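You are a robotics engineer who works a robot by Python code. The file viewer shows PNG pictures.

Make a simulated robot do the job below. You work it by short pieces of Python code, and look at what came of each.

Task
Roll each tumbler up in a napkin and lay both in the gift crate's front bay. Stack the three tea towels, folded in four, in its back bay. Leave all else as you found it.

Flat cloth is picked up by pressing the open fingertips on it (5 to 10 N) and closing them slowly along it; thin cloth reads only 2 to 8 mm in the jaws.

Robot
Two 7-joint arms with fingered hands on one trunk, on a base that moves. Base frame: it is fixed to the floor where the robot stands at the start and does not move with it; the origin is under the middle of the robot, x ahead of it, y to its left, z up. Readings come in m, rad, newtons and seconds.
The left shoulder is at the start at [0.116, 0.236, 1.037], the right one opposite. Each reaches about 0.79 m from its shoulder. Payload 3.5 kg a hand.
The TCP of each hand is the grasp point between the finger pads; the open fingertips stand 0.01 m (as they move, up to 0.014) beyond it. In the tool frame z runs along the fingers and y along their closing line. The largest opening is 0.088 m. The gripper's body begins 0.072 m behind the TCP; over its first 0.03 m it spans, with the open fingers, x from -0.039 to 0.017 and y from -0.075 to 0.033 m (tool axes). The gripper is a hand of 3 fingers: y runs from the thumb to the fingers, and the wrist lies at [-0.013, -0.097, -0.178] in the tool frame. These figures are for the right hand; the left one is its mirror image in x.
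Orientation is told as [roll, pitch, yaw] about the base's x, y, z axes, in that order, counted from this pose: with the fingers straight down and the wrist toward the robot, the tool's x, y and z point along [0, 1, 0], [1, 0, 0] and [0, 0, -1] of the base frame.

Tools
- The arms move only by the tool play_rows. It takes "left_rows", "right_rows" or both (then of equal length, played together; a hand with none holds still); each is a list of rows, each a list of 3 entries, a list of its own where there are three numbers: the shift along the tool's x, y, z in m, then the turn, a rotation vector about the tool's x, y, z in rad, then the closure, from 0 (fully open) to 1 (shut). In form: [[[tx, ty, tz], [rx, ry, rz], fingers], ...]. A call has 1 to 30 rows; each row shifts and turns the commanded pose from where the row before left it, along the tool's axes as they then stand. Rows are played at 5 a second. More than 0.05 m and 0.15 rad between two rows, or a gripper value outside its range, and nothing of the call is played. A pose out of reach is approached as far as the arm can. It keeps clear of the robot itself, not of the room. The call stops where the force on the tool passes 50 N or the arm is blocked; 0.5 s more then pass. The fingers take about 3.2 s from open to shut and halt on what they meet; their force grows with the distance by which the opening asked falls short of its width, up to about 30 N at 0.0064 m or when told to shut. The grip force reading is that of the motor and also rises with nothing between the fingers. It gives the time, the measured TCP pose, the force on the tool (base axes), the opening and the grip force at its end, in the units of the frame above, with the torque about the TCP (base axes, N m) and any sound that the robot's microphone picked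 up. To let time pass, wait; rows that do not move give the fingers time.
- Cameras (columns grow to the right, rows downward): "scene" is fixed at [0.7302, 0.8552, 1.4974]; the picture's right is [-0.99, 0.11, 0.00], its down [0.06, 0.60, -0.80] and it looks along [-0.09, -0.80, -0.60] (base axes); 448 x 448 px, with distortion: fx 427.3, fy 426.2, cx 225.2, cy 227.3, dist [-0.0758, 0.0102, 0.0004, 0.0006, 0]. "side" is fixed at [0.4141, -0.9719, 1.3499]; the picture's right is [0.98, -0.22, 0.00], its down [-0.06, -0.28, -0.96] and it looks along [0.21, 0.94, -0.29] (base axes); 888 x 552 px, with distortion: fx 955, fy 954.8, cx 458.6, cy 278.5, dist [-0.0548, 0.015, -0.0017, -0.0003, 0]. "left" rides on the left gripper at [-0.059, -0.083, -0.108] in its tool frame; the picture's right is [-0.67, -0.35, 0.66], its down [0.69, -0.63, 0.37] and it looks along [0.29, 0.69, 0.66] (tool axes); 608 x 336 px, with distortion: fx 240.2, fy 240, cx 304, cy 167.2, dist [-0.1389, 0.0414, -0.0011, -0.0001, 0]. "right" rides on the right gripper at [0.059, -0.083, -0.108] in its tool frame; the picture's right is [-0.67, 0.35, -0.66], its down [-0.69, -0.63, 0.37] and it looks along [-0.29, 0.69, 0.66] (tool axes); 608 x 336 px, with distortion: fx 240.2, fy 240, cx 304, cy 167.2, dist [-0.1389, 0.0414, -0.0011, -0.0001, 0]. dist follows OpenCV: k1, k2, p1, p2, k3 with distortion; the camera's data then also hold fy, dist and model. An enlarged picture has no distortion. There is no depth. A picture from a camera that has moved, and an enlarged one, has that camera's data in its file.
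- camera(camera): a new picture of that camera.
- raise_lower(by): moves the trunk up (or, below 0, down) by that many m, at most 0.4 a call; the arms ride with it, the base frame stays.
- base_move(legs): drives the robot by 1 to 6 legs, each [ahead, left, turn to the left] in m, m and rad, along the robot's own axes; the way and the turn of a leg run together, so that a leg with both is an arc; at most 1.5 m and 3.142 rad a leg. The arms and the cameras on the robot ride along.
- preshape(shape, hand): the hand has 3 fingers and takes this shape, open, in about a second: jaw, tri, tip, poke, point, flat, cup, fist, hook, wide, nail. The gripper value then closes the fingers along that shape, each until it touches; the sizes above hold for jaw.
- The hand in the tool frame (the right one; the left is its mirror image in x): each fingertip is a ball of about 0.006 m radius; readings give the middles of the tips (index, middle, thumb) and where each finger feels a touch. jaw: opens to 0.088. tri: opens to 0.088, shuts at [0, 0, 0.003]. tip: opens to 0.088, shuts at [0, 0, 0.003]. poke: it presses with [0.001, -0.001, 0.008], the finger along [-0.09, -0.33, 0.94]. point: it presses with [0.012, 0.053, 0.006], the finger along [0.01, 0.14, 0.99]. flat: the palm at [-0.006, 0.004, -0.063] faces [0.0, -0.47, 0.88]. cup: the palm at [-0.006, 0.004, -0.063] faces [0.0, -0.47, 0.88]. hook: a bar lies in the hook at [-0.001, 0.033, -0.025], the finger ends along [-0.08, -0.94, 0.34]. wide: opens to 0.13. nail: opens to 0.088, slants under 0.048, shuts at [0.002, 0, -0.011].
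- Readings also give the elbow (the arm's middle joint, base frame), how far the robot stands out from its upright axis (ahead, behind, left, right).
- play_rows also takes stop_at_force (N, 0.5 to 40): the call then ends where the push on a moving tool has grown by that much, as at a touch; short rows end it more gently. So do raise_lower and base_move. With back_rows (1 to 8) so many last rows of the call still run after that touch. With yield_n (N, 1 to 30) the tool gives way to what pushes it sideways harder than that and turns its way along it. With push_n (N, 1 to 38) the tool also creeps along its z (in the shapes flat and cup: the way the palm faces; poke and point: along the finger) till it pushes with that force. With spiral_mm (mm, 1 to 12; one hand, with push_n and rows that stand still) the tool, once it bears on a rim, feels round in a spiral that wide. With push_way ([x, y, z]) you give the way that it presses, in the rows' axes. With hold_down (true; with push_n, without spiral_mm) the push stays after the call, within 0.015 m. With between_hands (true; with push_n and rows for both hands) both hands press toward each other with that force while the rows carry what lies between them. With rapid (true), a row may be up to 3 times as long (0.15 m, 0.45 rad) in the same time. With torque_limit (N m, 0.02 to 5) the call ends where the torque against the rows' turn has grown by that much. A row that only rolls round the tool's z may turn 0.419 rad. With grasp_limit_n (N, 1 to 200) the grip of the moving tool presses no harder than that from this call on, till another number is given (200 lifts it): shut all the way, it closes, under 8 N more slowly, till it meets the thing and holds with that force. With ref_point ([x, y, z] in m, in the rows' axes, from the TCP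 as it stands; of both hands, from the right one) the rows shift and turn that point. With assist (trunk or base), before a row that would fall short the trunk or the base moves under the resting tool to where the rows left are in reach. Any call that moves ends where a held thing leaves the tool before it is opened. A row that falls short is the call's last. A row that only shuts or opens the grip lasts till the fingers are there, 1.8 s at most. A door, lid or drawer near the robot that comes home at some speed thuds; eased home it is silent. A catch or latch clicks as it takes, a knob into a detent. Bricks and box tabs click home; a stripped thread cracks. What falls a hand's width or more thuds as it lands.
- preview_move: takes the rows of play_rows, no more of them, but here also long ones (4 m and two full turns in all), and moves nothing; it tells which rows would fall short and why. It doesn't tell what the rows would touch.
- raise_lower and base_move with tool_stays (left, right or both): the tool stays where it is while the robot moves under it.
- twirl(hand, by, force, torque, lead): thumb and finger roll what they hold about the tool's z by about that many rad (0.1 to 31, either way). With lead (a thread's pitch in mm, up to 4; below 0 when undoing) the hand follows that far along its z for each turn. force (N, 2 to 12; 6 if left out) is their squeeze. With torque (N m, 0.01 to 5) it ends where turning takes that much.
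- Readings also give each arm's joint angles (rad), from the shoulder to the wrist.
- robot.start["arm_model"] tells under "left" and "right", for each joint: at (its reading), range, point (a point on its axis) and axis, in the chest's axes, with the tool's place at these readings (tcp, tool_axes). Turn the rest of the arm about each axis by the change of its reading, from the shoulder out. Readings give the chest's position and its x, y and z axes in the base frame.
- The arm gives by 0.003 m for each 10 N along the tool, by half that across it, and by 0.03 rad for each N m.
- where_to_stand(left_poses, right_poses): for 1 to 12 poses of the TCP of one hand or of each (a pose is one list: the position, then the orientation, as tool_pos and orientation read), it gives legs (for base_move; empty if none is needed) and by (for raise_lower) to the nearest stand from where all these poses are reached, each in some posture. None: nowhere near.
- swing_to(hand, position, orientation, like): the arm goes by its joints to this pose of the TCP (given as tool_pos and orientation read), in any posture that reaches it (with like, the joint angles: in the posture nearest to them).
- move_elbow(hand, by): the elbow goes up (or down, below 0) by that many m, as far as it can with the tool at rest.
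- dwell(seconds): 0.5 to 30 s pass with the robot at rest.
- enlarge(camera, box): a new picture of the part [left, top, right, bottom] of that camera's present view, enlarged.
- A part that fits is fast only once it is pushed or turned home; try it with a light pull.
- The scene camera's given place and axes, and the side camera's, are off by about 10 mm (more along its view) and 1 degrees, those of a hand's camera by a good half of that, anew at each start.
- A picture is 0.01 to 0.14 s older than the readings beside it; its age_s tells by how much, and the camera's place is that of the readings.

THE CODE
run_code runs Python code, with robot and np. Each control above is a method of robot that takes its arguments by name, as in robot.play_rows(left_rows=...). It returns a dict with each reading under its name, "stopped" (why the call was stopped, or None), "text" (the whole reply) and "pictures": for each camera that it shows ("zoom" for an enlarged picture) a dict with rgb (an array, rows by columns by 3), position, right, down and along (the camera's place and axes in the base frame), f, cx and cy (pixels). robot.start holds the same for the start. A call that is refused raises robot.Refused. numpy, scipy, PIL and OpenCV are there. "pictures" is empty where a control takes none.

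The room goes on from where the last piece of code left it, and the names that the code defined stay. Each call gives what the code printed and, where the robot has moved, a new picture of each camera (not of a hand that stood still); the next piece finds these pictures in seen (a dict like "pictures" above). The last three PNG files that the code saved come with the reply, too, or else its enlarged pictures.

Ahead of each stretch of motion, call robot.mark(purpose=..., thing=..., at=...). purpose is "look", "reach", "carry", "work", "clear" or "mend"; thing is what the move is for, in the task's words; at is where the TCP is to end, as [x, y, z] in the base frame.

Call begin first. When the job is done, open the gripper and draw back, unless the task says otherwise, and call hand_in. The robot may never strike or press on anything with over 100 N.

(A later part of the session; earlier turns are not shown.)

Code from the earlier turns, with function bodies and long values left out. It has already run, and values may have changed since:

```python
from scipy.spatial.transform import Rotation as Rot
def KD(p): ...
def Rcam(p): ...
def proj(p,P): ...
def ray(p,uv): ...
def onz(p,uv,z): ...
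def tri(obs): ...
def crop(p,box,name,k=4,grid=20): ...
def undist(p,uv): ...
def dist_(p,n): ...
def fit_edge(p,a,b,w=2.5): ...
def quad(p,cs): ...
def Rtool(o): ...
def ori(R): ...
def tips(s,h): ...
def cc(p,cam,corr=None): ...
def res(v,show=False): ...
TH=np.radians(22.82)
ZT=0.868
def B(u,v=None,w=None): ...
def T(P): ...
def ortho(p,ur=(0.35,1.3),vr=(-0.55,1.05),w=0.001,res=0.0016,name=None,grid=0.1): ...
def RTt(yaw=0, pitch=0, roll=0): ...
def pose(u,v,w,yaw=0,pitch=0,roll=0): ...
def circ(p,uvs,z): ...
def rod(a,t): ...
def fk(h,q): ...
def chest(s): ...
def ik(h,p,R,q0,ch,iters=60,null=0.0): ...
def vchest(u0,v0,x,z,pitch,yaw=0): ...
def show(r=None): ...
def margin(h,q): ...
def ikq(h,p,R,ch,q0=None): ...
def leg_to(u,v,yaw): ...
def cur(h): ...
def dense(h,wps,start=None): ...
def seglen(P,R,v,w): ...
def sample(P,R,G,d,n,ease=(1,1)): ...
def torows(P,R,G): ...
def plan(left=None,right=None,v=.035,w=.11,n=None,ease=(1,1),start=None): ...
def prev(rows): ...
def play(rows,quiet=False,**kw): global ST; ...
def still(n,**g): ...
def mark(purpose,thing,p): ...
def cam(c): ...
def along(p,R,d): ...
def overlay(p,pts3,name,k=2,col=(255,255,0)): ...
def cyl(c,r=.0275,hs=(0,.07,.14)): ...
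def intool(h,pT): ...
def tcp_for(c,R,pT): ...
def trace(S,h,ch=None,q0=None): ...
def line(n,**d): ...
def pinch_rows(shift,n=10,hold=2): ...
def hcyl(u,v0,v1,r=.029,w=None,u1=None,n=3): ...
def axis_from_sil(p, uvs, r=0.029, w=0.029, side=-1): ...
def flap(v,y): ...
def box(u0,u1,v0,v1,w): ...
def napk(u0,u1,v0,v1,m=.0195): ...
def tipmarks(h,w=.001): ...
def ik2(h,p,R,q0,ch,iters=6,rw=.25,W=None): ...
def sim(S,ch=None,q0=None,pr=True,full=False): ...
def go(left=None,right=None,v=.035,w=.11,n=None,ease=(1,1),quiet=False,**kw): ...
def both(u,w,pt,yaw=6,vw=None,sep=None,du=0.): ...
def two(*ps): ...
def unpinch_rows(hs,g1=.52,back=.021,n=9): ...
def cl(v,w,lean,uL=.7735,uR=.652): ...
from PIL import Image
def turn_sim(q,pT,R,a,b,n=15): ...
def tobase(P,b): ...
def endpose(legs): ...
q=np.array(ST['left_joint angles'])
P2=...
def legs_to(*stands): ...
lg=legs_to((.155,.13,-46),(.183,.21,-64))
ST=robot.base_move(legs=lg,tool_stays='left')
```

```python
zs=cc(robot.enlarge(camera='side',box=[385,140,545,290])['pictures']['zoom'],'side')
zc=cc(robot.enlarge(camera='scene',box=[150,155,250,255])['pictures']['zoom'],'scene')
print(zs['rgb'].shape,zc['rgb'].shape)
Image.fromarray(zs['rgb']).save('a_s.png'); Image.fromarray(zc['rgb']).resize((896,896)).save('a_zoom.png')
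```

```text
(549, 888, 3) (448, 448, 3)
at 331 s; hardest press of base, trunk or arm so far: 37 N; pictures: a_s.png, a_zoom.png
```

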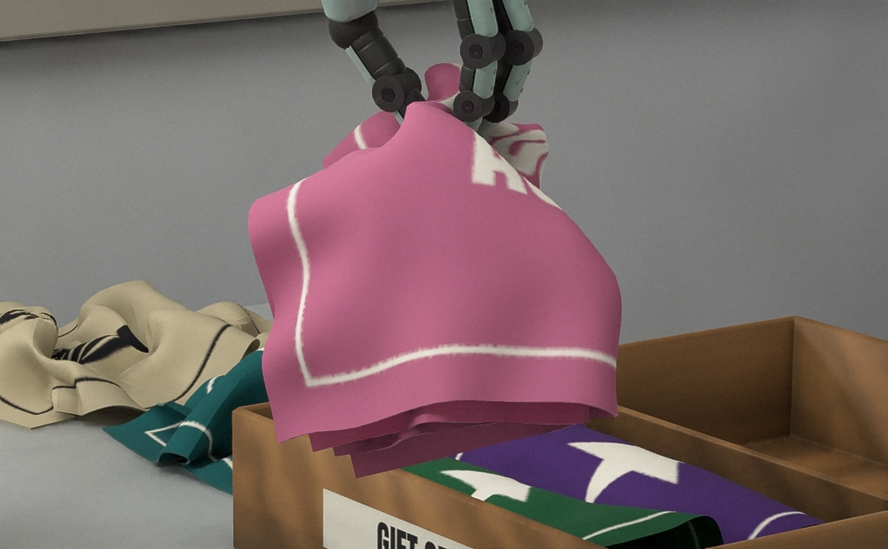

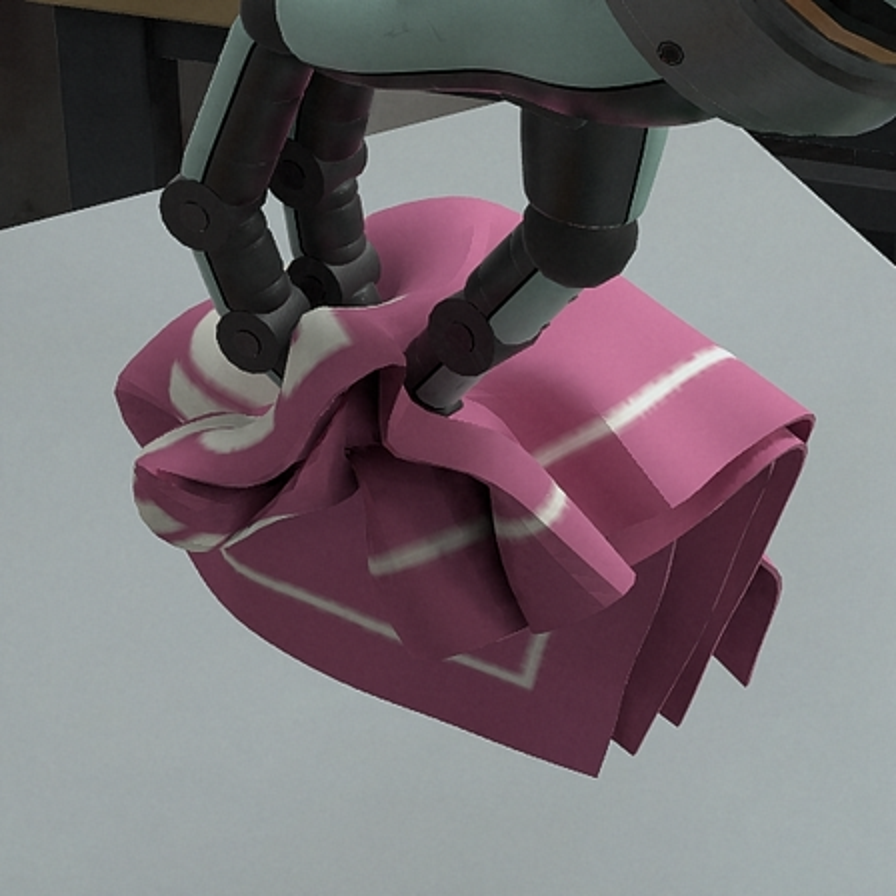

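```python
p0,R_=cur('left'); pT=T(p0).ravel()
ya=np.radians(-55); ey=np.array([np.cos(ya),np.sin(ya),0]); ex=np.array([-np.sin(ya),np.cos(ya),0])
for n,a,b in [('L1',(280,442),(748,686)),('L2',(313,451),(680,726)),('L3',(336,457),(636,755)),('L4',(357,477),(598,777)),('kink',(250,207),(814,417))]:
    X,e=tri([(zs,np.array(a,float)),(zc,np.array(b)/2.)]); d=T(X).ravel()-pT
    print(n,T(X).round(3),np.round(e,1),'fwd %.3f left %.3f up %.3f'%(d@ey,d@ex,d[2]))
X,e=tri([(zs,np.array((621,290.))),(zc,np.array((118,390))/2.)]); d=T(X).ravel()-pT; print(T(X).round(3),np.round(e,1),'fwd %.3f left %.3f up %.3f'%(d@ey,d@ex,d[2]))
for w in (.13,.14,.15):
    d=T(onz(zs,np.array((618,415.)),ZT+w)).ravel()-pT; print(w,'fwd %.3f left %.3f'%(d@ey,d@ex))
```

```text
L1 [ 0.691 -0.013  0.15 ] [3.  2.8] fwd -0.034 left -0.073 up -0.108
L2 [ 0.706 -0.014  0.145] [2.  1.8] fwd -0.025 left -0.062 up -0.113
L3 [ 0.716 -0.014  0.141] [2.4 2.3] fwd -0.019 left -0.054 up -0.117
L4 [ 0.722 -0.02   0.134] [2.7 2.5] fwd -0.012 left -0.052 up -0.124
kink [0.697 0.014 0.233] [2.7 2.8] fwd -0.054 left -0.053 up -0.025
[ 0.791 -0.087  0.208] [3.7 3.6] fwd 0.083 left -0.034 up -0.049
0.13 fwd 0.051 left 0.084
0.14 fwd 0.061 left 0.047
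0.15 fwd 0.072 left 0.011
at 331 s; hardest press of base, trunk or arm so far: 37 N; pictures: none, as the robot has not moved
```

```python
P2=[([.93,.05,.255],RTt(-25,14),1.),([1.07,.09,.235],RTt(-3,17),1.),([1.12,.098,.175],RTt(0,9),1.)]
P3=[([1.124,.103,.135],RTt(0,6),1.),([1.127,.142,.095],RTt(0,4),1.),([1.128,.185,.056],RTt(0,2),1.),([1.128,.214,.024],RTt(0,1),1.)]
rows,S=plan(left=P2+P3); sim(S)
r=robot.preview_move(left_rows=rows['left']); print(r['text'][:400])
mark('carry','pink tea towel',[1.12,.098,.175])
go(left=P2,v=.03,w=.08)
zs=cc(robot.enlarge(camera='side',box=[480,150,720,340])['pictures']['zoom'],'side')
Image.fromarray(zs['rgb']).save('a_s.png')
```

```text
left ok n 19 err 0.000 margin 0.39 min|j6| 1.01 low elbow [0.74 0.27 0.21] q [ 1.04  1.73 -1.16  0.57  2.11 -1.01  0.59]
every row is in reach
left fingertips at the last pose, as now bent (base frame): [[0.968, 0.633, 0.889], [0.962, 0.646, 0.89], [0.954, 0.631, 0.891]]
left ok n 16 err 0.000 margin 0.39 min|j6| 1.37 low elbow [0.74 0.21 0.25] q [ 1.69  1.62 -1.13  0.59  1.55 -1.37  0.9 ]
t 335.8 stopped: None
left T [1.1189 0.0972 0.1745] z [ 0.16  0.   -0.99] y [ 0.99 -0.    0.16] F [-1.1  2.2  0.8] w 0.0087 ff 29.7 q [ 1.65  1.64 -1.07  0.61  1.53 -1.38  0.9 ] elb [0.74 0.22 0.25]
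right T [ 0.1827 -0.3469  0.1505] z [ 0.25 -0.08 -0.97] y [ 0.91 -0.31  0.26] F [ 0.3 -0.2  0. ] w 0.0426 ff 0.0 q [ 1.7   1.86 -1.14  2.12  2.29 -0.85  0.08] elb [-0.2  -0.17  0.27]
base [0.184  0.2126] -64.1 chest [0.2101 0.1587 0.1724] pitch 16.4 [-0.126, 0.328]
left joints allow a turn about the tool's z of : [0.524, -0.349]
hardest press of base, trunk or arm so far : 37 N
stops so far : 2
at 336 s; hardest press of base, trunk or arm so far: 37 N; pictures: scene, left, side, a_s.png
```

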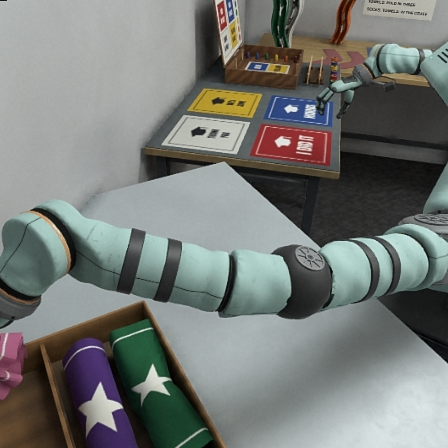

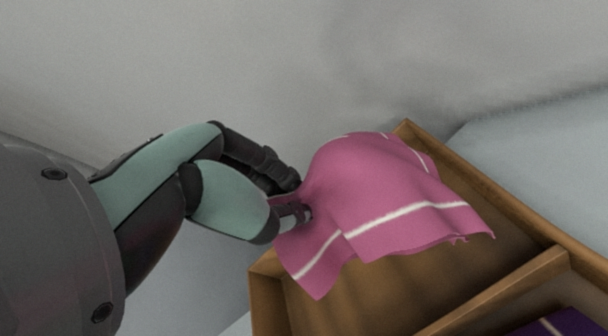

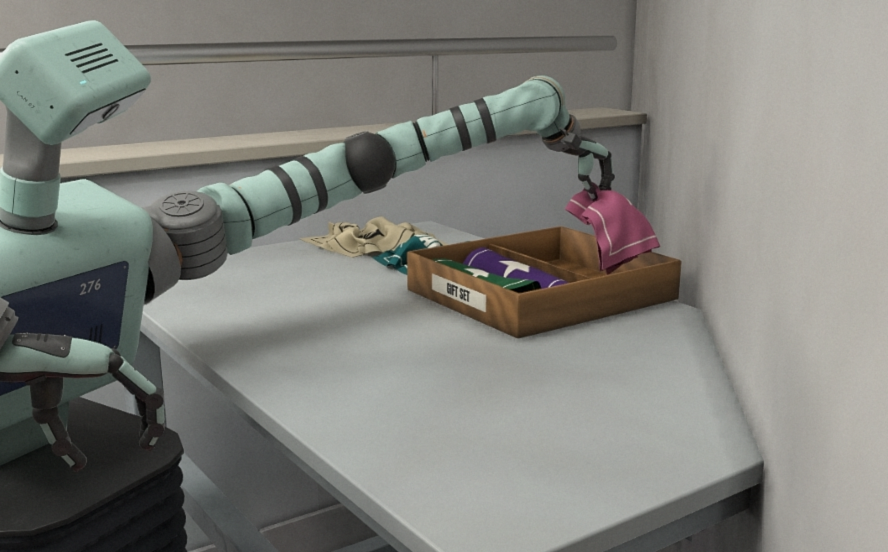

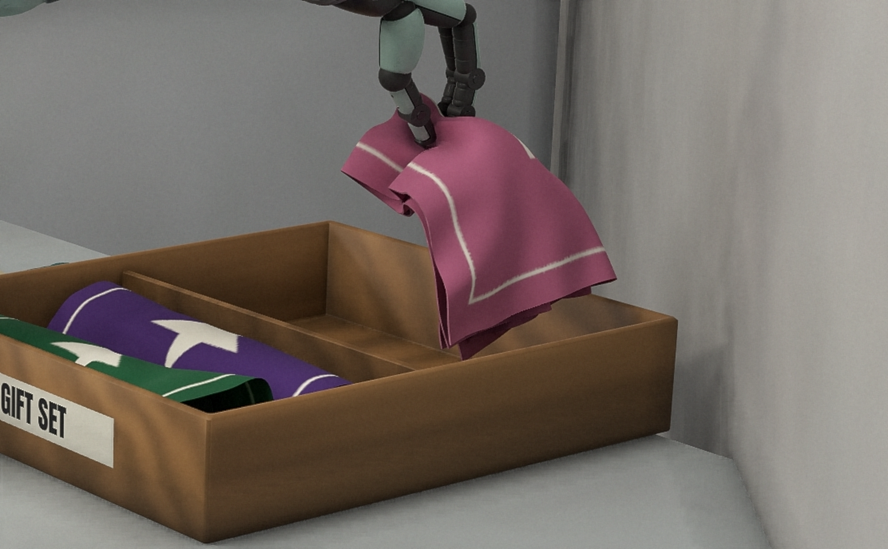

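```python
pl=cam('left')
X,e=tri([(zs,np.array((447,348.))),(pl,np.array((495,238.)))]); print('near',T(X).round(3),e)
for w in (.07,.08,.09,.1,.11): print(w,T(onz(zs,np.array((617,280.)),ZT+w)).round(3))
for uv in [(407,119),(560,246),(250,268)]: print(uv,T(onz(pl,np.array(uv,float),ZT+.069)).round(3))
for uv in [(677,318),(208,416),(330,222)]: print(uv,T(onz(zs,np.array(uv,float),ZT+.069)).round(3))
```

```text
near [1.069 0.022 0.069] [2.5964338959575284, 2.132911926626639]
0.07 [[1.261 0.074 0.07 ]]
0.08 [[1.231 0.047 0.08 ]]
0.09 [[1.201 0.02  0.09 ]]
0.1 [[ 1.171 -0.007  0.1  ]]
0.11 [[ 1.141 -0.034  0.11 ]]
(407, 119) [[ 1.221 -0.008  0.069]]
(560, 246) [[ 1.047 -0.001  0.069]]
(250, 268) [[1.221 0.289 0.069]]
(677, 318) [[ 1.225 -0.006  0.069]]
(208, 416) [[ 0.874 -0.004  0.069]]
(330, 222) [[1.221 0.296 0.069]]
at 337 s; hardest press of base, trunk or arm so far: 37 N; pictures: none, as the robot has not moved
```

```python
P3=[([1.127,.115,.135],RTt(0,6),1.),([1.132,.148,.095],RTt(0,4),1.),([1.135,.187,.056],RTt(0,2),1.),([1.135,.216,.026],RTt(0,1),1.)]
rows,S=plan(left=P3,v=.018); sim(S)
r=robot.preview_move(left_rows=rows['left']); print(r['text'][:100])
mark('carry','pink tea towel',[1.135,.216,.026])
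if 'every row' in r['text']: play(rows)
zs=cc(robot.enlarge(camera='side',box=[480,150,720,340])['pictures']['zoom'],'side')
Image.fromarray(zs['rgb']).save('a_s.png')
pl=cam('left')
ortho(pl,(1.0,1.26),(-0.03,0.32),0.012,res=.0005,grid=.05,name='o_l.png');
```

```text
left ok n 13 err 0.000 margin 0.39 min|j6| 1.07 low elbow [0.74 0.25 0.2 ] q [ 1.04  1.66 -1.02  0.42  2.05 -1.07  0.52]
every row is in reach
left fingertips at the last pose, as now bent (base frame): [[0.974, 0.638, 0.
t 339.7 stopped: None
left T [1.135  0.215  0.0258] z [ 0.01 -0.   -1.  ] y [1.   0.   0.01] F [-0.2  0.9  2.3] w 0.0084 ff 29.9 q [ 1.05  1.62 -0.92  0.34  1.98 -1.11  0.48] elb [0.75 0.24 0.19]
right T [ 0.1828 -0.3473  0.1502] z [ 0.25 -0.08 -0.97] y [ 0.91 -0.31  0.26] F [0.3 0.3 0.9] w 0.0426 ff 0.1 q [ 1.7   1.86 -1.14  2.12  2.29 -0.85  0.08] elb [-0.21 -0.17  0.27]
base [0.184  0.2126] -64.1 chest [0.2101 0.1587 0.1724] pitch 16.4 [-0.126, 0.328]
left joints allow a turn about the tool's z of : [0.0, -0.349]
hardest press of base, trunk or arm so far : 37 N
stops so far : 2
at 340 s; hardest press of base, trunk or arm so far: 37 N; pictures: scene, left, side, a_s.png, o_l.png
```

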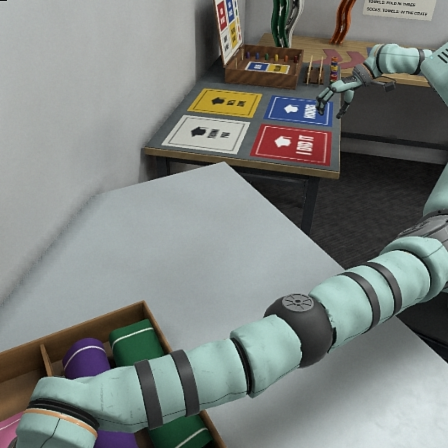

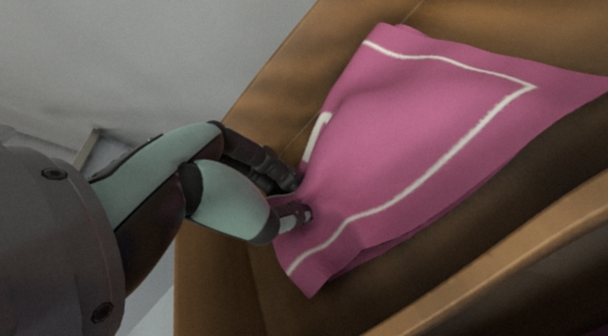

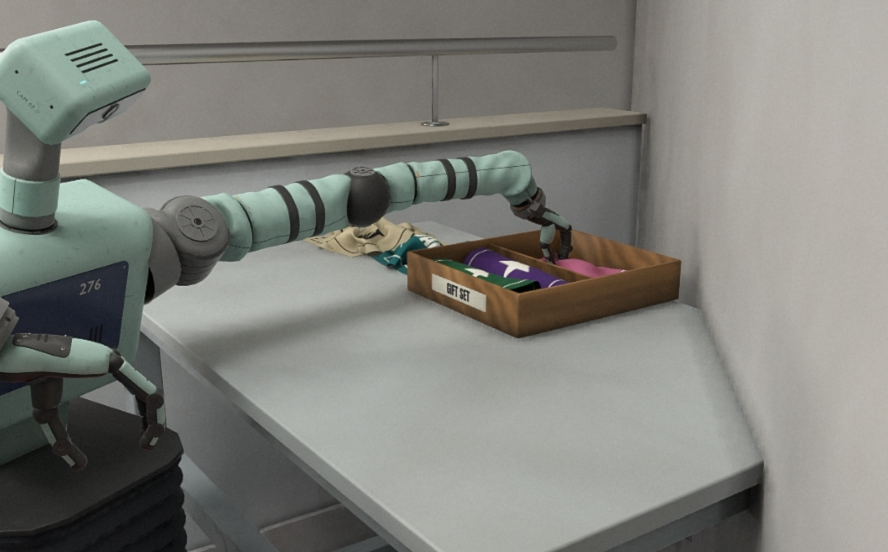

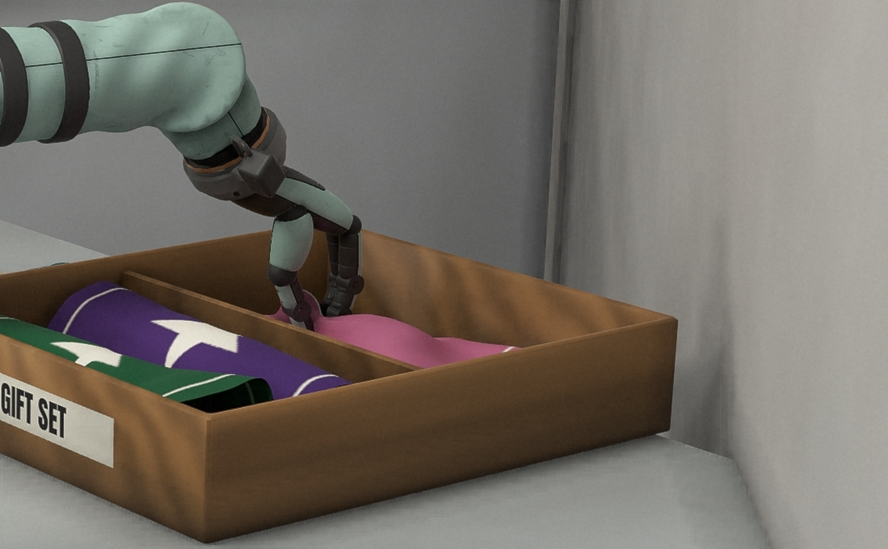

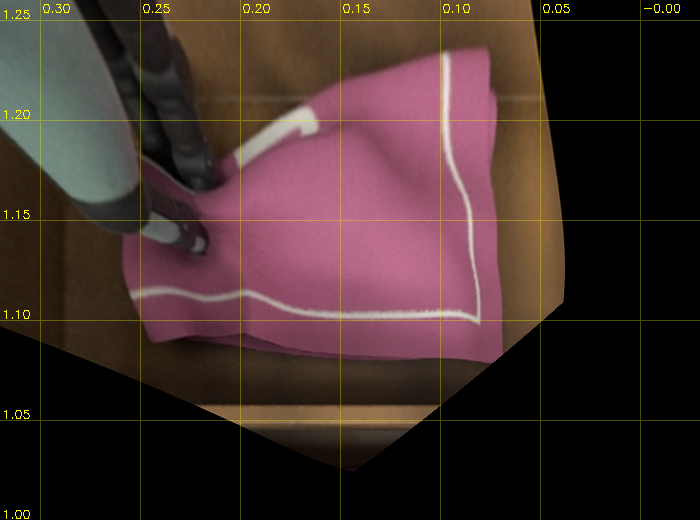

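```python
mark('work','pink tea towel',[1.135,.216,.018])
play(line(3,left=[0,0.001,-.006]),quiet=True)
r=still(2,left=1.); r2=unpinch_rows(['left'],g1=.41,back=0.,n=10)
play({'left':r['left']+r2['left']},push_n=5)
print(T(tips(ST,'left')).round(4))
zs=cc(robot.enlarge(camera='side',box=[500,200,660,300])['pictures']['zoom'],'side')
Image.fromarray(zs['rgb']).save('a_s.png')
pl=cam('left')
ortho(pl,(1.0,1.26),(-0.03,0.32),0.012,res=.0005,grid=.05,name='o_l.png');
```

```text
t 344.4 stopped: None
left T [1.1343 0.2163 0.0182] z [ 0.01 -0.   -1.  ] y [1.   0.   0.01] F [-0.6 -0.6  4.2] w 0.0539 ff 0.1 q [ 1.01  1.62 -0.91  0.36  2.   -1.09  0.48] elb [0.75 0.25 0.19]
right T [ 0.1823 -0.3469  0.1504] z [ 0.25 -0.08 -0.97] y [ 0.91 -0.31  0.26] F [-0.4  0.2  1.1] w 0.0426 ff 0.0 q [ 1.7   1.86 -1.14  2.12  2.29 -0.85  0.08] elb [-0.21 -0.17  0.27]
base [0.184  0.2126] -64.1 chest [0.2096 0.1591 0.1724] pitch 16.4 [-0.127, 0.328]
left_mean force : [-0.83, 0.15, 4.11]
right_mean force : [-0.36, 0.31, 1.12]
left joints allow a turn about the tool's z of : [0.0, -0.349]
hardest press of base, trunk or arm so far : 37 N
stops so far : 2
[[1.1655 0.2114 0.0153]
 [1.1685 0.2256 0.0143]
 [1.1    0.2162 0.0156]]
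at 344 s; hardest press of base, trunk or arm so far: 37 N; pictures: scene, left, side, a_s.png, o_l.png
```

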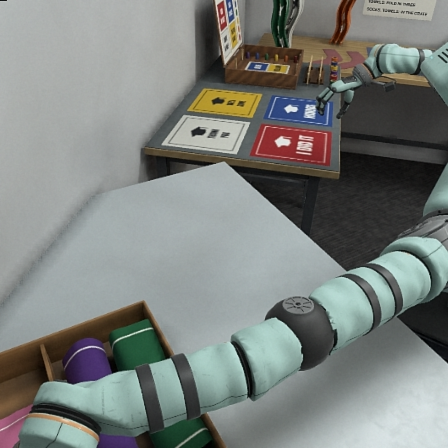

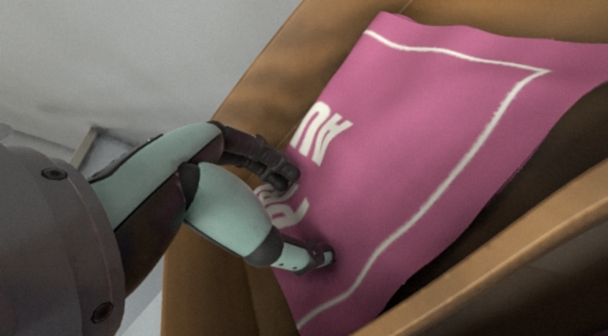

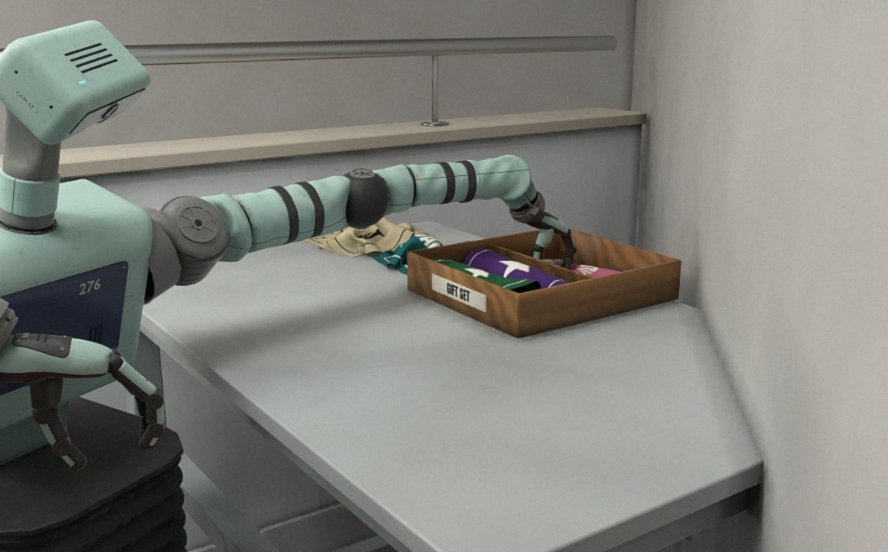

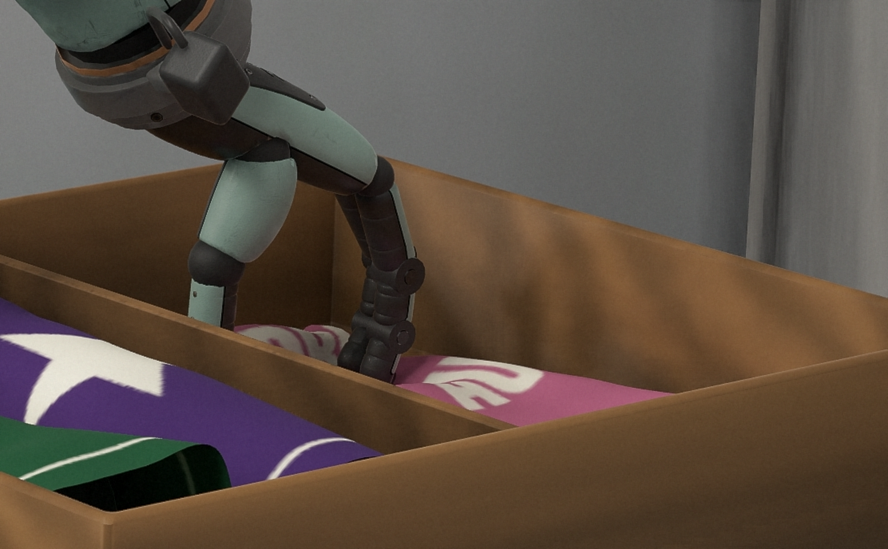

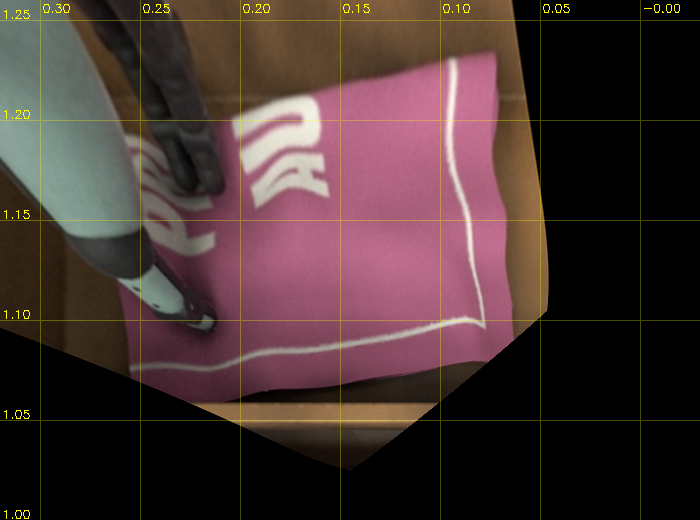

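```python
Pa=[([1.133,.216,.05],RTt(0,2),.42),([1.115,.222,.125],RTt(0,6),.46)]
for end in [([.90,.48,.15],RTt(0,3),.52),([.88,.42,.16],RTt(0,3),.52),([.88,.36,.17],RTt(0,3),.52)]:
    Pb=[([1.02,.31,.17],RTt(0,6),.5),end]
    rows,S=plan(left=Pa+Pb); q=sim(S)['left']
    q2,ch=turn_sim(q,np.array(end[0]),end[1],(.184,.2126,-64),(.15,.3,-40)); q2,ch=turn_sim(q2,np.array(end[0]),end[1],(.15,.3,-40),(.195,.43,0))
mark('clear','pink tea towel',[1.115,.222,.125])
go(left=Pa,v=.025,ease=(1,1))
pl=cam('left')
ortho(pl,(1.0,1.26),(-0.03,0.32),0.015,res=.0005,grid=.05,name='o_l.png');
zs=cc(robot.enlarge(camera='side',box=[500,200,660,300])['pictures']['zoom'],'side')
Image.fromarray(zs['rgb']).save('a_s.png')
```

```text
left BAD n 15 err 0.245 margin 0.02 min|j6| 0.73 low elbow [0.75 0.25 0.19] q [ 1.13  2.55 -1.78  1.7   2.65 -0.73 -0.  ]
after turn [ 0.48  2.48 -0.69  1.62  2.32 -0.73  0.74] 0.0 elb [0.52 0.56 0.39] sh [0.382 0.417 0.162]
after turn [-0.93  2.55  1.55  1.26  1.82 -1.39  1.47] 0.2801 elb [0.49 0.84 0.3 ] sh [0.275 0.667 0.174]
left BAD n 14 err 0.322 margin 0.02 min|j6| 0.80 low elbow [0.75 0.25 0.19] q [ 1.19  2.55 -1.62  2.02  2.4  -0.83  0.35]
after turn [ 1.4   2.1  -0.96  1.78  1.88 -1.45  1.32] 0.0 elb [0.56 0.62 0.29] sh [0.39  0.405 0.172]
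after turn [ 1.98  0.48 -0.99  1.08  1.56 -1.85  1.54] 0.0 elb [0.61 0.65 0.24] sh [0.313 0.661 0.183]
left BAD n 14 err 0.274 margin 0.02 min|j6| 0.79 low elbow [0.75 0.25 0.19] q [ 1.3   2.55 -1.46  2.06  2.2  -0.99  0.74]
after turn [ 1.72  1.91 -1.14  1.77  1.85 -1.69  1.52] 0.0 elb [0.6  0.59 0.27] sh [0.39  0.402 0.178]
after turn [ 2.14  0.3  -1.15  0.79  1.63 -1.72  1.47] 0.0 elb [0.59 0.58 0.27] sh [0.312 0.66  0.186]
left ok n 7 err 0.000 margin 0.37 min|j6| 1.08 low elbow [0.75 0.25 0.19] q [ 0.96  1.94 -0.93  0.78  2.   -1.11  0.72]
t 346.3 stopped: None
left T [1.1148 0.2215 0.1239] z [ 0.11 -0.   -0.99] y [ 0.99 -0.    0.11] F [-0.7  1.5  0.1] w 0.0478 ff 0.1 q [ 0.92  1.94 -0.91  0.77  2.02 -1.09  0.7 ] elb [0.72 0.3  0.26]
right T [ 0.1828 -0.347   0.1504] z [ 0.25 -0.08 -0.97] y [ 0.91 -0.31  0.26] F [-0.2  0.2  0.8] w 0.0426 ff 0.0 q [ 1.7   1.86 -1.14  2.12  2.29 -0.85  0.08] elb [-0.21 -0.17  0.27]
base [0.184  0.2126] -64.1 chest [0.2101 0.1592 0.1724] pitch 16.4 [-0.127, 0.328]
left joints allow a turn about the tool's z of : [0.524, -0.873]
hardest press of base, trunk or arm so far : 37 N
stops so far : 2
at 346 s; hardest press of base, trunk or arm so far: 37 N; pictures: scene, left, side, o_l.png, a_s.png
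```

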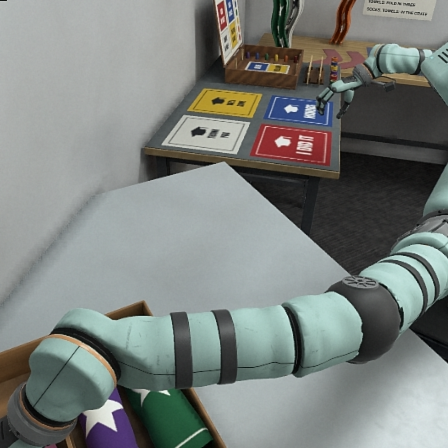

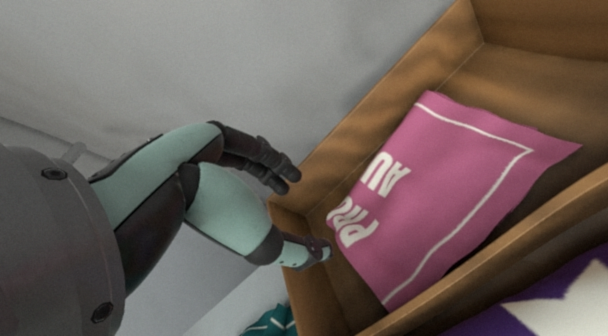

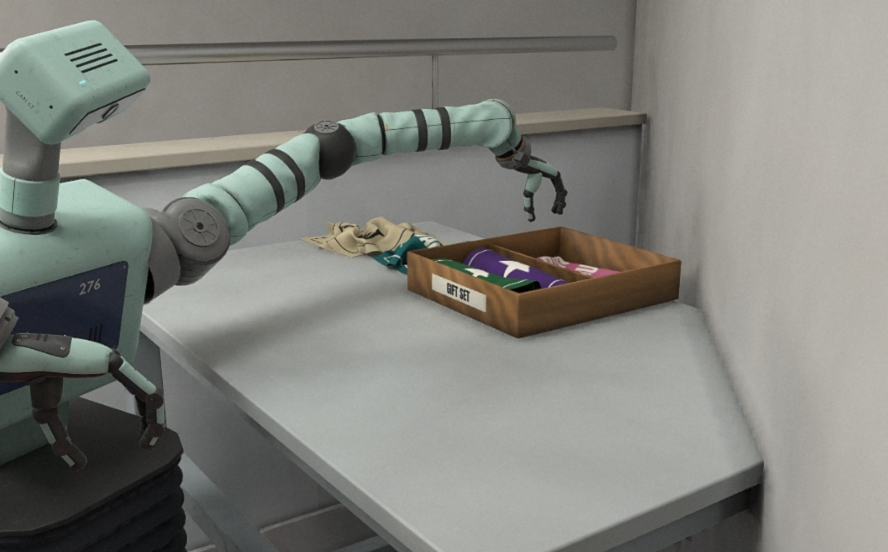

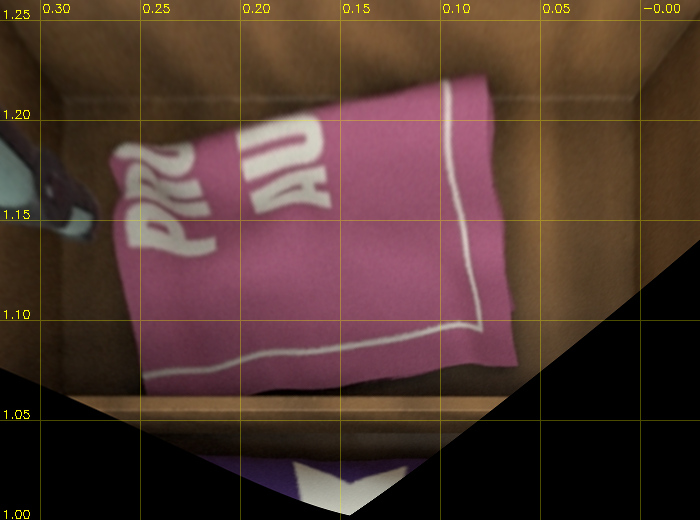

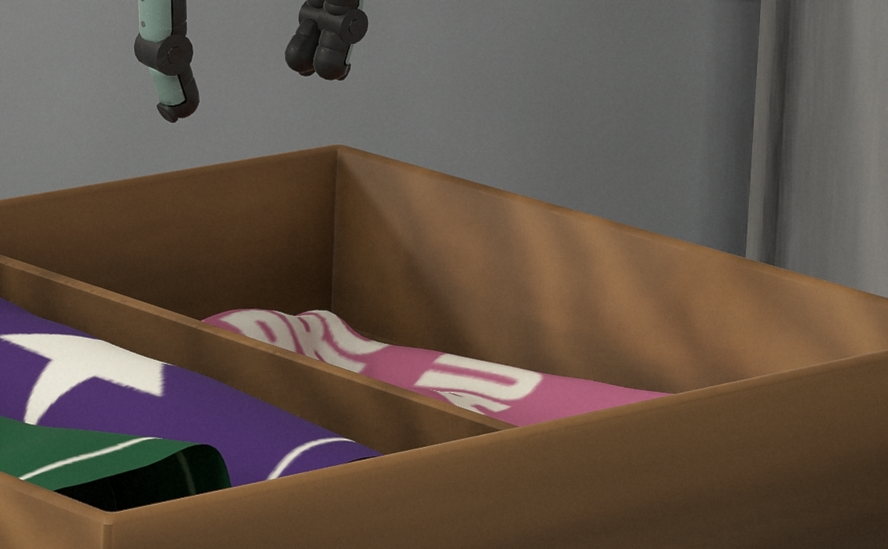

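```python
end=([.90,.255,.17],RTt(-8,3),.55)
rows,S=plan(left=[([1.03,.235,.165],RTt(-3,6),.5),end]); q=sim(S)['left']; ok=sim.ok
q2,ch=turn_sim(q,np.array(end[0]),end[1],(.184,.2126,-64),(.155,.3,-40)); q2,ch=turn_sim(q2,np.array(end[0]),end[1],(.155,.3,-40),(.19,.43,0))
q2,ch=turn_sim(q,np.array(end[0]),end[1],(.184,.2126,-64),(.155,.22,-40)); q2,ch=turn_sim(q2,np.array(end[0]),end[1],(.155,.22,-40),(.18,.24,0))
```

```text
left BAD n 9 err 0.097 margin 0.02 min|j6| 0.85 low elbow [0.72 0.3  0.26] q [ 1.37  2.55 -1.29  1.91  2.05 -1.13  0.98]
after turn [ 1.52  1.55 -0.76  1.6   1.78 -1.89  1.55] 0.0 elb [0.67 0.52 0.23] sh [0.395 0.404 0.174]
after turn [ 2.18 -0.01 -0.93  0.35  1.31 -1.53  1.17] 0.0526 elb [0.55 0.5  0.25] sh [0.307 0.66  0.187]
after turn [ 1.47  1.83 -0.86  1.68  1.85 -1.64  1.35] 0.0 elb [0.62 0.5  0.26] sh [0.395 0.324 0.173]
after turn [ 1.98  0.49 -0.95  0.9   1.55 -1.67  1.17] 0.0 elb [0.59 0.46 0.24] sh [0.298 0.471 0.183]
at 346 s; hardest press of base, trunk or arm so far: 37 N; pictures: none, as the robot has not moved
```

```python
for end in [([.90,.17,.17],RTt(-10,3),.55),([.90,.14,.17],RTt(-10,3),.55),([.92,.17,.17],RTt(-10,3),.55),([.90,.17,.17],RTt(-20,3),.55)]:
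    rows,S=plan(left=[([1.03,.20,.165],RTt(-3,6),.5),end]); q=sim(S)['left']
    q2,ch=turn_sim(q,np.array(end[0]),end[1],(.184,.2126,-64),(.155,.19,-40)); q2,ch=turn_sim(q2,np.array(end[0]),end[1],(.155,.19,-40),(.185,.17,0))
```

```text
left BAD n 9 err 0.027 margin 0.02 min|j6| 0.93 low elbow [0.72 0.3  0.26] q [ 1.11  2.55 -1.06  1.9   2.05 -1.07  1.15]
after turn [ 1.22  1.49 -0.34  1.62  1.76 -2.03  1.49] 0.0 elb [0.67 0.41 0.2 ] sh [0.394 0.297 0.169]
after turn [ 1.91  0.38 -0.68  0.89  1.37 -1.8   1.13] 0.0 elb [0.6  0.37 0.22] sh [0.303 0.402 0.182]
left BAD n 9 err 0.013 margin 0.02 min|j6| 0.94 low elbow [0.72 0.3  0.26] q [ 0.96  2.55 -0.94  1.88  2.06 -1.04  1.21]
after turn [-0.24  2.45  0.42  1.45  2.13 -1.09  1.21] 0.0 elb [0.59 0.38 0.37] sh [0.377 0.316 0.164]
after turn [-0.9   2.55  1.58  1.22  1.85 -1.35  1.37] 0.3576 elb [0.48 0.58 0.31] sh [0.265 0.407 0.174]
left BAD n 8 err 0.016 margin 0.02 min|j6| 0.94 low elbow [0.72 0.3  0.26] q [ 1.    2.55 -1.04  1.81  2.1  -0.99  1.07]
after turn [-0.23  2.4   0.39  1.4   2.15 -1.07  1.1 ] 0.0 elb [0.6  0.39 0.36] sh [0.377 0.316 0.164]
after turn [-0.92  2.55  1.57  1.14  1.87 -1.32  1.25] 0.3512 elb [0.48 0.58 0.31] sh [0.265 0.407 0.174]
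left BAD n 9 err 0.026 margin 0.02 min|j6| 0.92 low elbow [0.72 0.3  0.26] q [ 1.2   2.55 -1.13  1.87  2.12 -1.01  0.87]
after turn [ 1.22  1.59 -0.42  1.6   1.82 -1.79  1.22] 0.0 elb [0.66 0.43 0.22] sh [0.394 0.297 0.169]
after turn [ 1.91  0.43 -0.72  0.89  1.48 -1.7   0.92] 0.0 elb [0.6  0.38 0.22] sh [0.303 0.402 0.182]
at 346 s; hardest press of base, trunk or arm so far: 37 N; pictures: none, as the robot has not moved
```

```python
for end in [([.90,.17,.17],RTt(-10,3),.55),([.90,.13,.18],RTt(-25,3),.55),([.90,.10,.18],RTt(-25,3),.55),([.89,.08,.18],RTt(-30,3),.55),([.89,.13,.18],RTt(-40,3),.55),([.89,.15,.18],RTt(-50,3),.55)]:
    rows,S=plan(left=[([1.03,.19,.165],RTt(-8,6),.5),end]); print(end[0]); q=sim(S)['left']
    r=robot.preview_move(left_rows=rows['left']); print('   ',r['text'][:160].split('\n')[0])
    if sim.ok: q2,ch=turn_sim(q,np.array(end[0]),end[1],(.184,.2126,-64),(.155,.19,-40)); q2,ch=turn_sim(q2,np.array(end[0]),end[1],(.155,.19,-40),(.185,.17,0))
```

```text
[0.9, 0.17, 0.17]
left BAD n 9 err 0.030 margin 0.02 min|j6| 0.90 low elbow [0.72 0.3  0.26] q [ 1.09  2.55 -1.06  1.9   2.05 -1.05  1.14]
    every row is in reach
[0.9, 0.13, 0.18]
left BAD n 9 err 0.005 margin 0.02 min|j6| 0.93 low elbow [0.72 0.3  0.26] q [ 1.03  2.55 -0.98  1.82  2.21 -0.96  0.8 ]
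    every row is in reach
[0.9, 0.1, 0.18]
left ok n 10 err 0.000 margin 0.06 min|j6| 0.93 low elbow [0.72 0.3  0.26] q [ 0.94  2.51 -0.87  1.8   2.18 -0.98  0.89]
    every row is in reach
after turn [-0.32  2.51  0.48  1.34  2.32 -0.97  0.81] 0.0 elb [0.6  0.36 0.37] sh [0.375 0.317 0.165]
after turn [-0.89  2.55  1.58  1.17  1.95 -1.2   1.04] 0.3818 elb [0.48 0.58 0.31] sh [0.265 0.407 0.173]
[0.89, 0.08, 0.18]
left ok n 10 err 0.000 margin 0.08 min|j6| 0.93 low elbow [0.72 0.3  0.26] q [ 0.95  2.47 -0.84  1.81  2.19 -0.98  0.84]
    every row is in reach
after turn [-0.35  2.52  0.52  1.34  2.36 -0.95  0.73] 0.0 elb [0.6  0.35 0.37] sh [0.375 0.317 0.165]
after turn [-0.88  2.55  1.58  1.19  1.97 -1.17  0.97] 0.3874 elb [0.47 0.57 0.31] sh [0.265 0.407 0.173]
[0.89, 0.13, 0.18]
left ok n 10 err 0.000 margin 0.04 min|j6| 0.92 low elbow [0.72 0.3  0.26] q [ 1.23  2.53 -1.09  1.8   2.36 -1.    0.43]
    every row is in reach
after turn [ 1.32  1.52 -0.46  1.52  1.93 -1.7   0.85] 0.0 elb [0.67 0.41 0.21] sh [0.394 0.296 0.171]
after turn [ 1.98  0.36 -0.71  0.69  1.65 -1.59  0.48] 0.0 elb [0.6  0.36 0.24] sh [0.303 0.401 0.183]
[0.89, 0.15, 0.18]
left ok n 12 err 0.000 margin 0.04 min|j6| 0.91 low elbow [0.72 0.3  0.26] q [ 1.39  2.52 -1.21  1.73  2.49 -1.1   0.15]
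    every row is in reach
after turn [ 1.42  1.67 -0.7   1.48  2.13 -1.5   0.51] 0.0 elb [0.65 0.44 0.24] sh [0.395 0.295 0.172]
after turn [ 2.01  0.43 -0.84  0.64  1.91 -1.55  0.22] 0.0 elb [0.6  0.37 0.25] sh [0.303 0.401 0.183]
at 346 s; hardest press of base, trunk or arm so far: 37 N; pictures: scene, side
```

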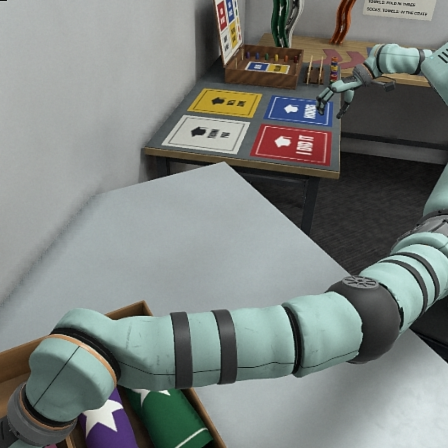

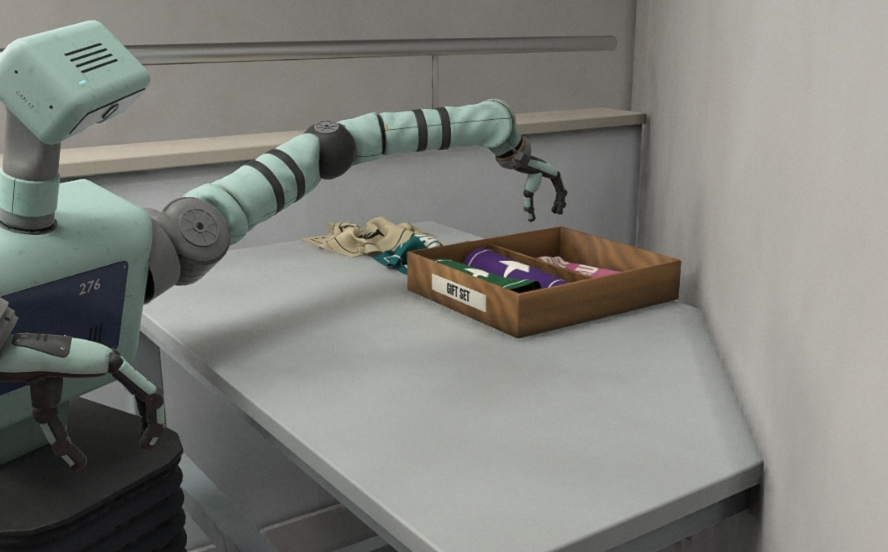

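```python
end=([.90,.16,.18],RTt(-20,3),.55)
rows,S=plan(left=[([1.03,.20,.165],RTt(-6,6),.5),end])
r=robot.preview_move(left_rows=rows['left']); print(r['text'][:60])
mark('clear','pink tea towel',end[0])
play(rows)
q=np.array(ST['left_joint angles'])
q2,ch=turn_sim(q,np.array(end[0]),end[1],(.184,.2126,-64),(.155,.19,-40)); q2,ch=turn_sim(q2,np.array(end[0]),end[1],(.155,.19,-40),(.185,.17,0))
```

```text
every row is in reach
left fingertips at the last pose, as n
t 348.6 stopped: None
left T [0.8992 0.1604 0.1801] z [ 0.06 -0.02 -1.  ] y [ 0.94 -0.34  0.06] F [1.1 0.8 0.3] w 0.04 ff 0.0 q [ 1.26  2.56 -1.1   1.85  2.1  -1.1   0.93] elb [0.59 0.41 0.35]
right T [ 0.1823 -0.3471  0.1503] z [ 0.25 -0.08 -0.97] y [ 0.91 -0.31  0.26] F [-0.   0.2  0.7] w 0.0426 ff 0.0 q [ 1.7   1.86 -1.14  2.12  2.29 -0.85  0.08] elb [-0.2  -0.17  0.27]
base [0.184  0.2126] -64.1 chest [0.2092 0.1594 0.1723] pitch 16.3 [-0.127, 0.328]
left joints allow a turn about the tool's z of : [1.396, -1.745]
hardest press of base, trunk or arm so far : 37 N
stops so far : 2
after turn [ 1.32  1.57 -0.49  1.58  1.82 -1.83  1.24] 0.0 elb [0.66 0.42 0.22] sh [0.394 0.296 0.171]
after turn [ 1.96  0.4  -0.74  0.82  1.49 -1.69  0.91] 0.0 elb [0.6  0.37 0.23] sh [0.303 0.401 0.182]
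at 349 s; hardest press of base, trunk or arm so far: 37 N; pictures: scene, left, side
```

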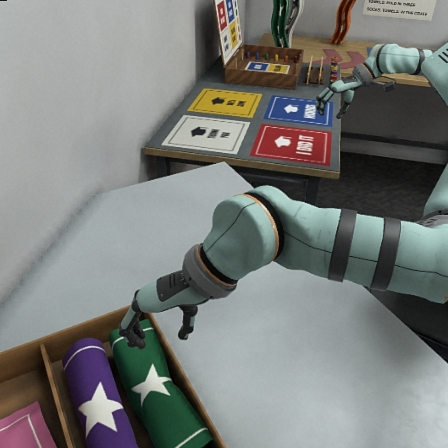

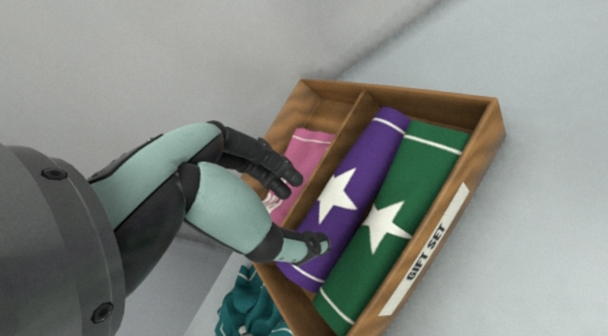

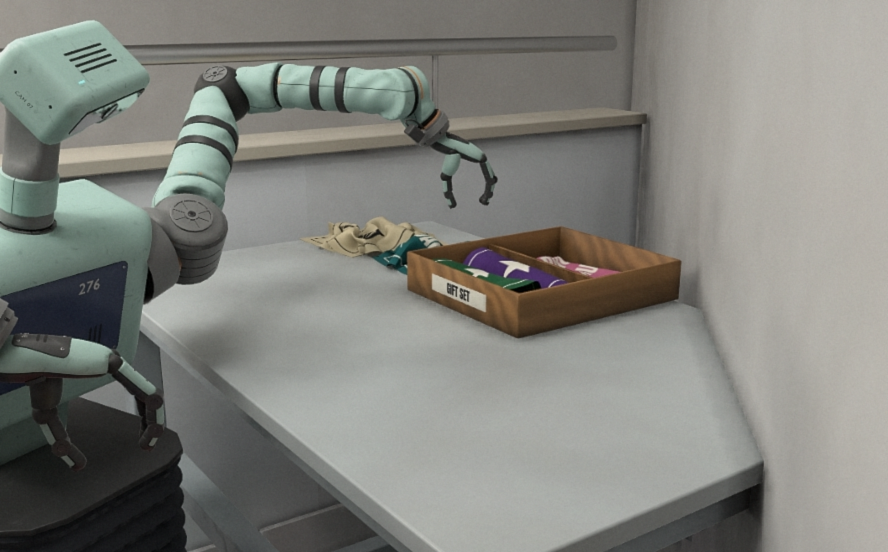

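```python
mark('reach','teal tea towel',[.90,.16,.18])
ST=robot.base_move(legs=legs_to((.155,.20,-40),(.18,.19,0)),tool_stays='left'); show()
if not ST['stopped']:
    mark('reach','teal tea towel',[.91,.40,.18])
    ST=robot.base_move(legs=legs_to((.19,.425,0))); show()
pl=cam('left'); pr=cam('right')
a=ortho(pl,(0.8,1.25),(0.25,0.8),0.002,res=.0008,grid=.05)
b=ortho(pr,(0.8,1.25),(0.25,0.8),0.002,res=.0008,grid=.05)
Image.fromarray(np.hstack([a,b])).save('o_h.png')
```

```text
t 358.4 stopped: None
left T [0.9005 0.1592 0.1791] z [ 0.05 -0.02 -1.  ] y [ 0.94 -0.34  0.05] F [-1.3  2.3  0.5] w 0.04 ff 0.0 q [ 2.    0.34 -0.75  0.71  1.46 -1.64  0.87] elb [0.59 0.37 0.24]
right T [ 0.6807 -0.0591  0.1499] z [ 0.18  0.19 -0.97] y [0.68 0.68 0.26] F [ 0.3 -0.2  1.1] w 0.0426 ff 0.1 q [ 1.71  1.87 -1.14  2.13  2.29 -0.85  0.08] elb [ 0.35 -0.33  0.27]
base [0.1805 0.189 ] -0.1 chest [0.2393 0.1865 0.1716] pitch 16.5 [-0.126, 0.328]
hardest press of base, trunk or arm so far : 37 N
stops so far : 2
t 360.8 stopped: None
left T [0.9093 0.3959 0.1795] z [ 0.05 -0.02 -1.  ] y [ 0.94 -0.34  0.05] F [-1.5 -0.4  0.5] w 0.04 ff 0.2 q [ 2.    0.34 -0.75  0.71  1.46 -1.64  0.87] elb [0.6  0.61 0.24]
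right T [0.6897 0.1774 0.15  ] z [ 0.18  0.19 -0.97] y [0.68 0.69 0.26] F [-0.5 -0.6  0.3] w 0.0426 ff 0.0 q [ 1.71  1.87 -1.14  2.13  2.29 -0.85  0.08] elb [ 0.36 -0.09  0.27]
base [0.1886 0.4238] 0.2 chest [0.2481 0.4226 0.1716] pitch 16.5 [-0.126, 0.328]
hardest press of base, trunk or arm so far : 37 N
stops so far : 2
at 361 s; hardest press of base, trunk or arm so far: 37 N; pictures: scene, right, left, side, o_h.png
```

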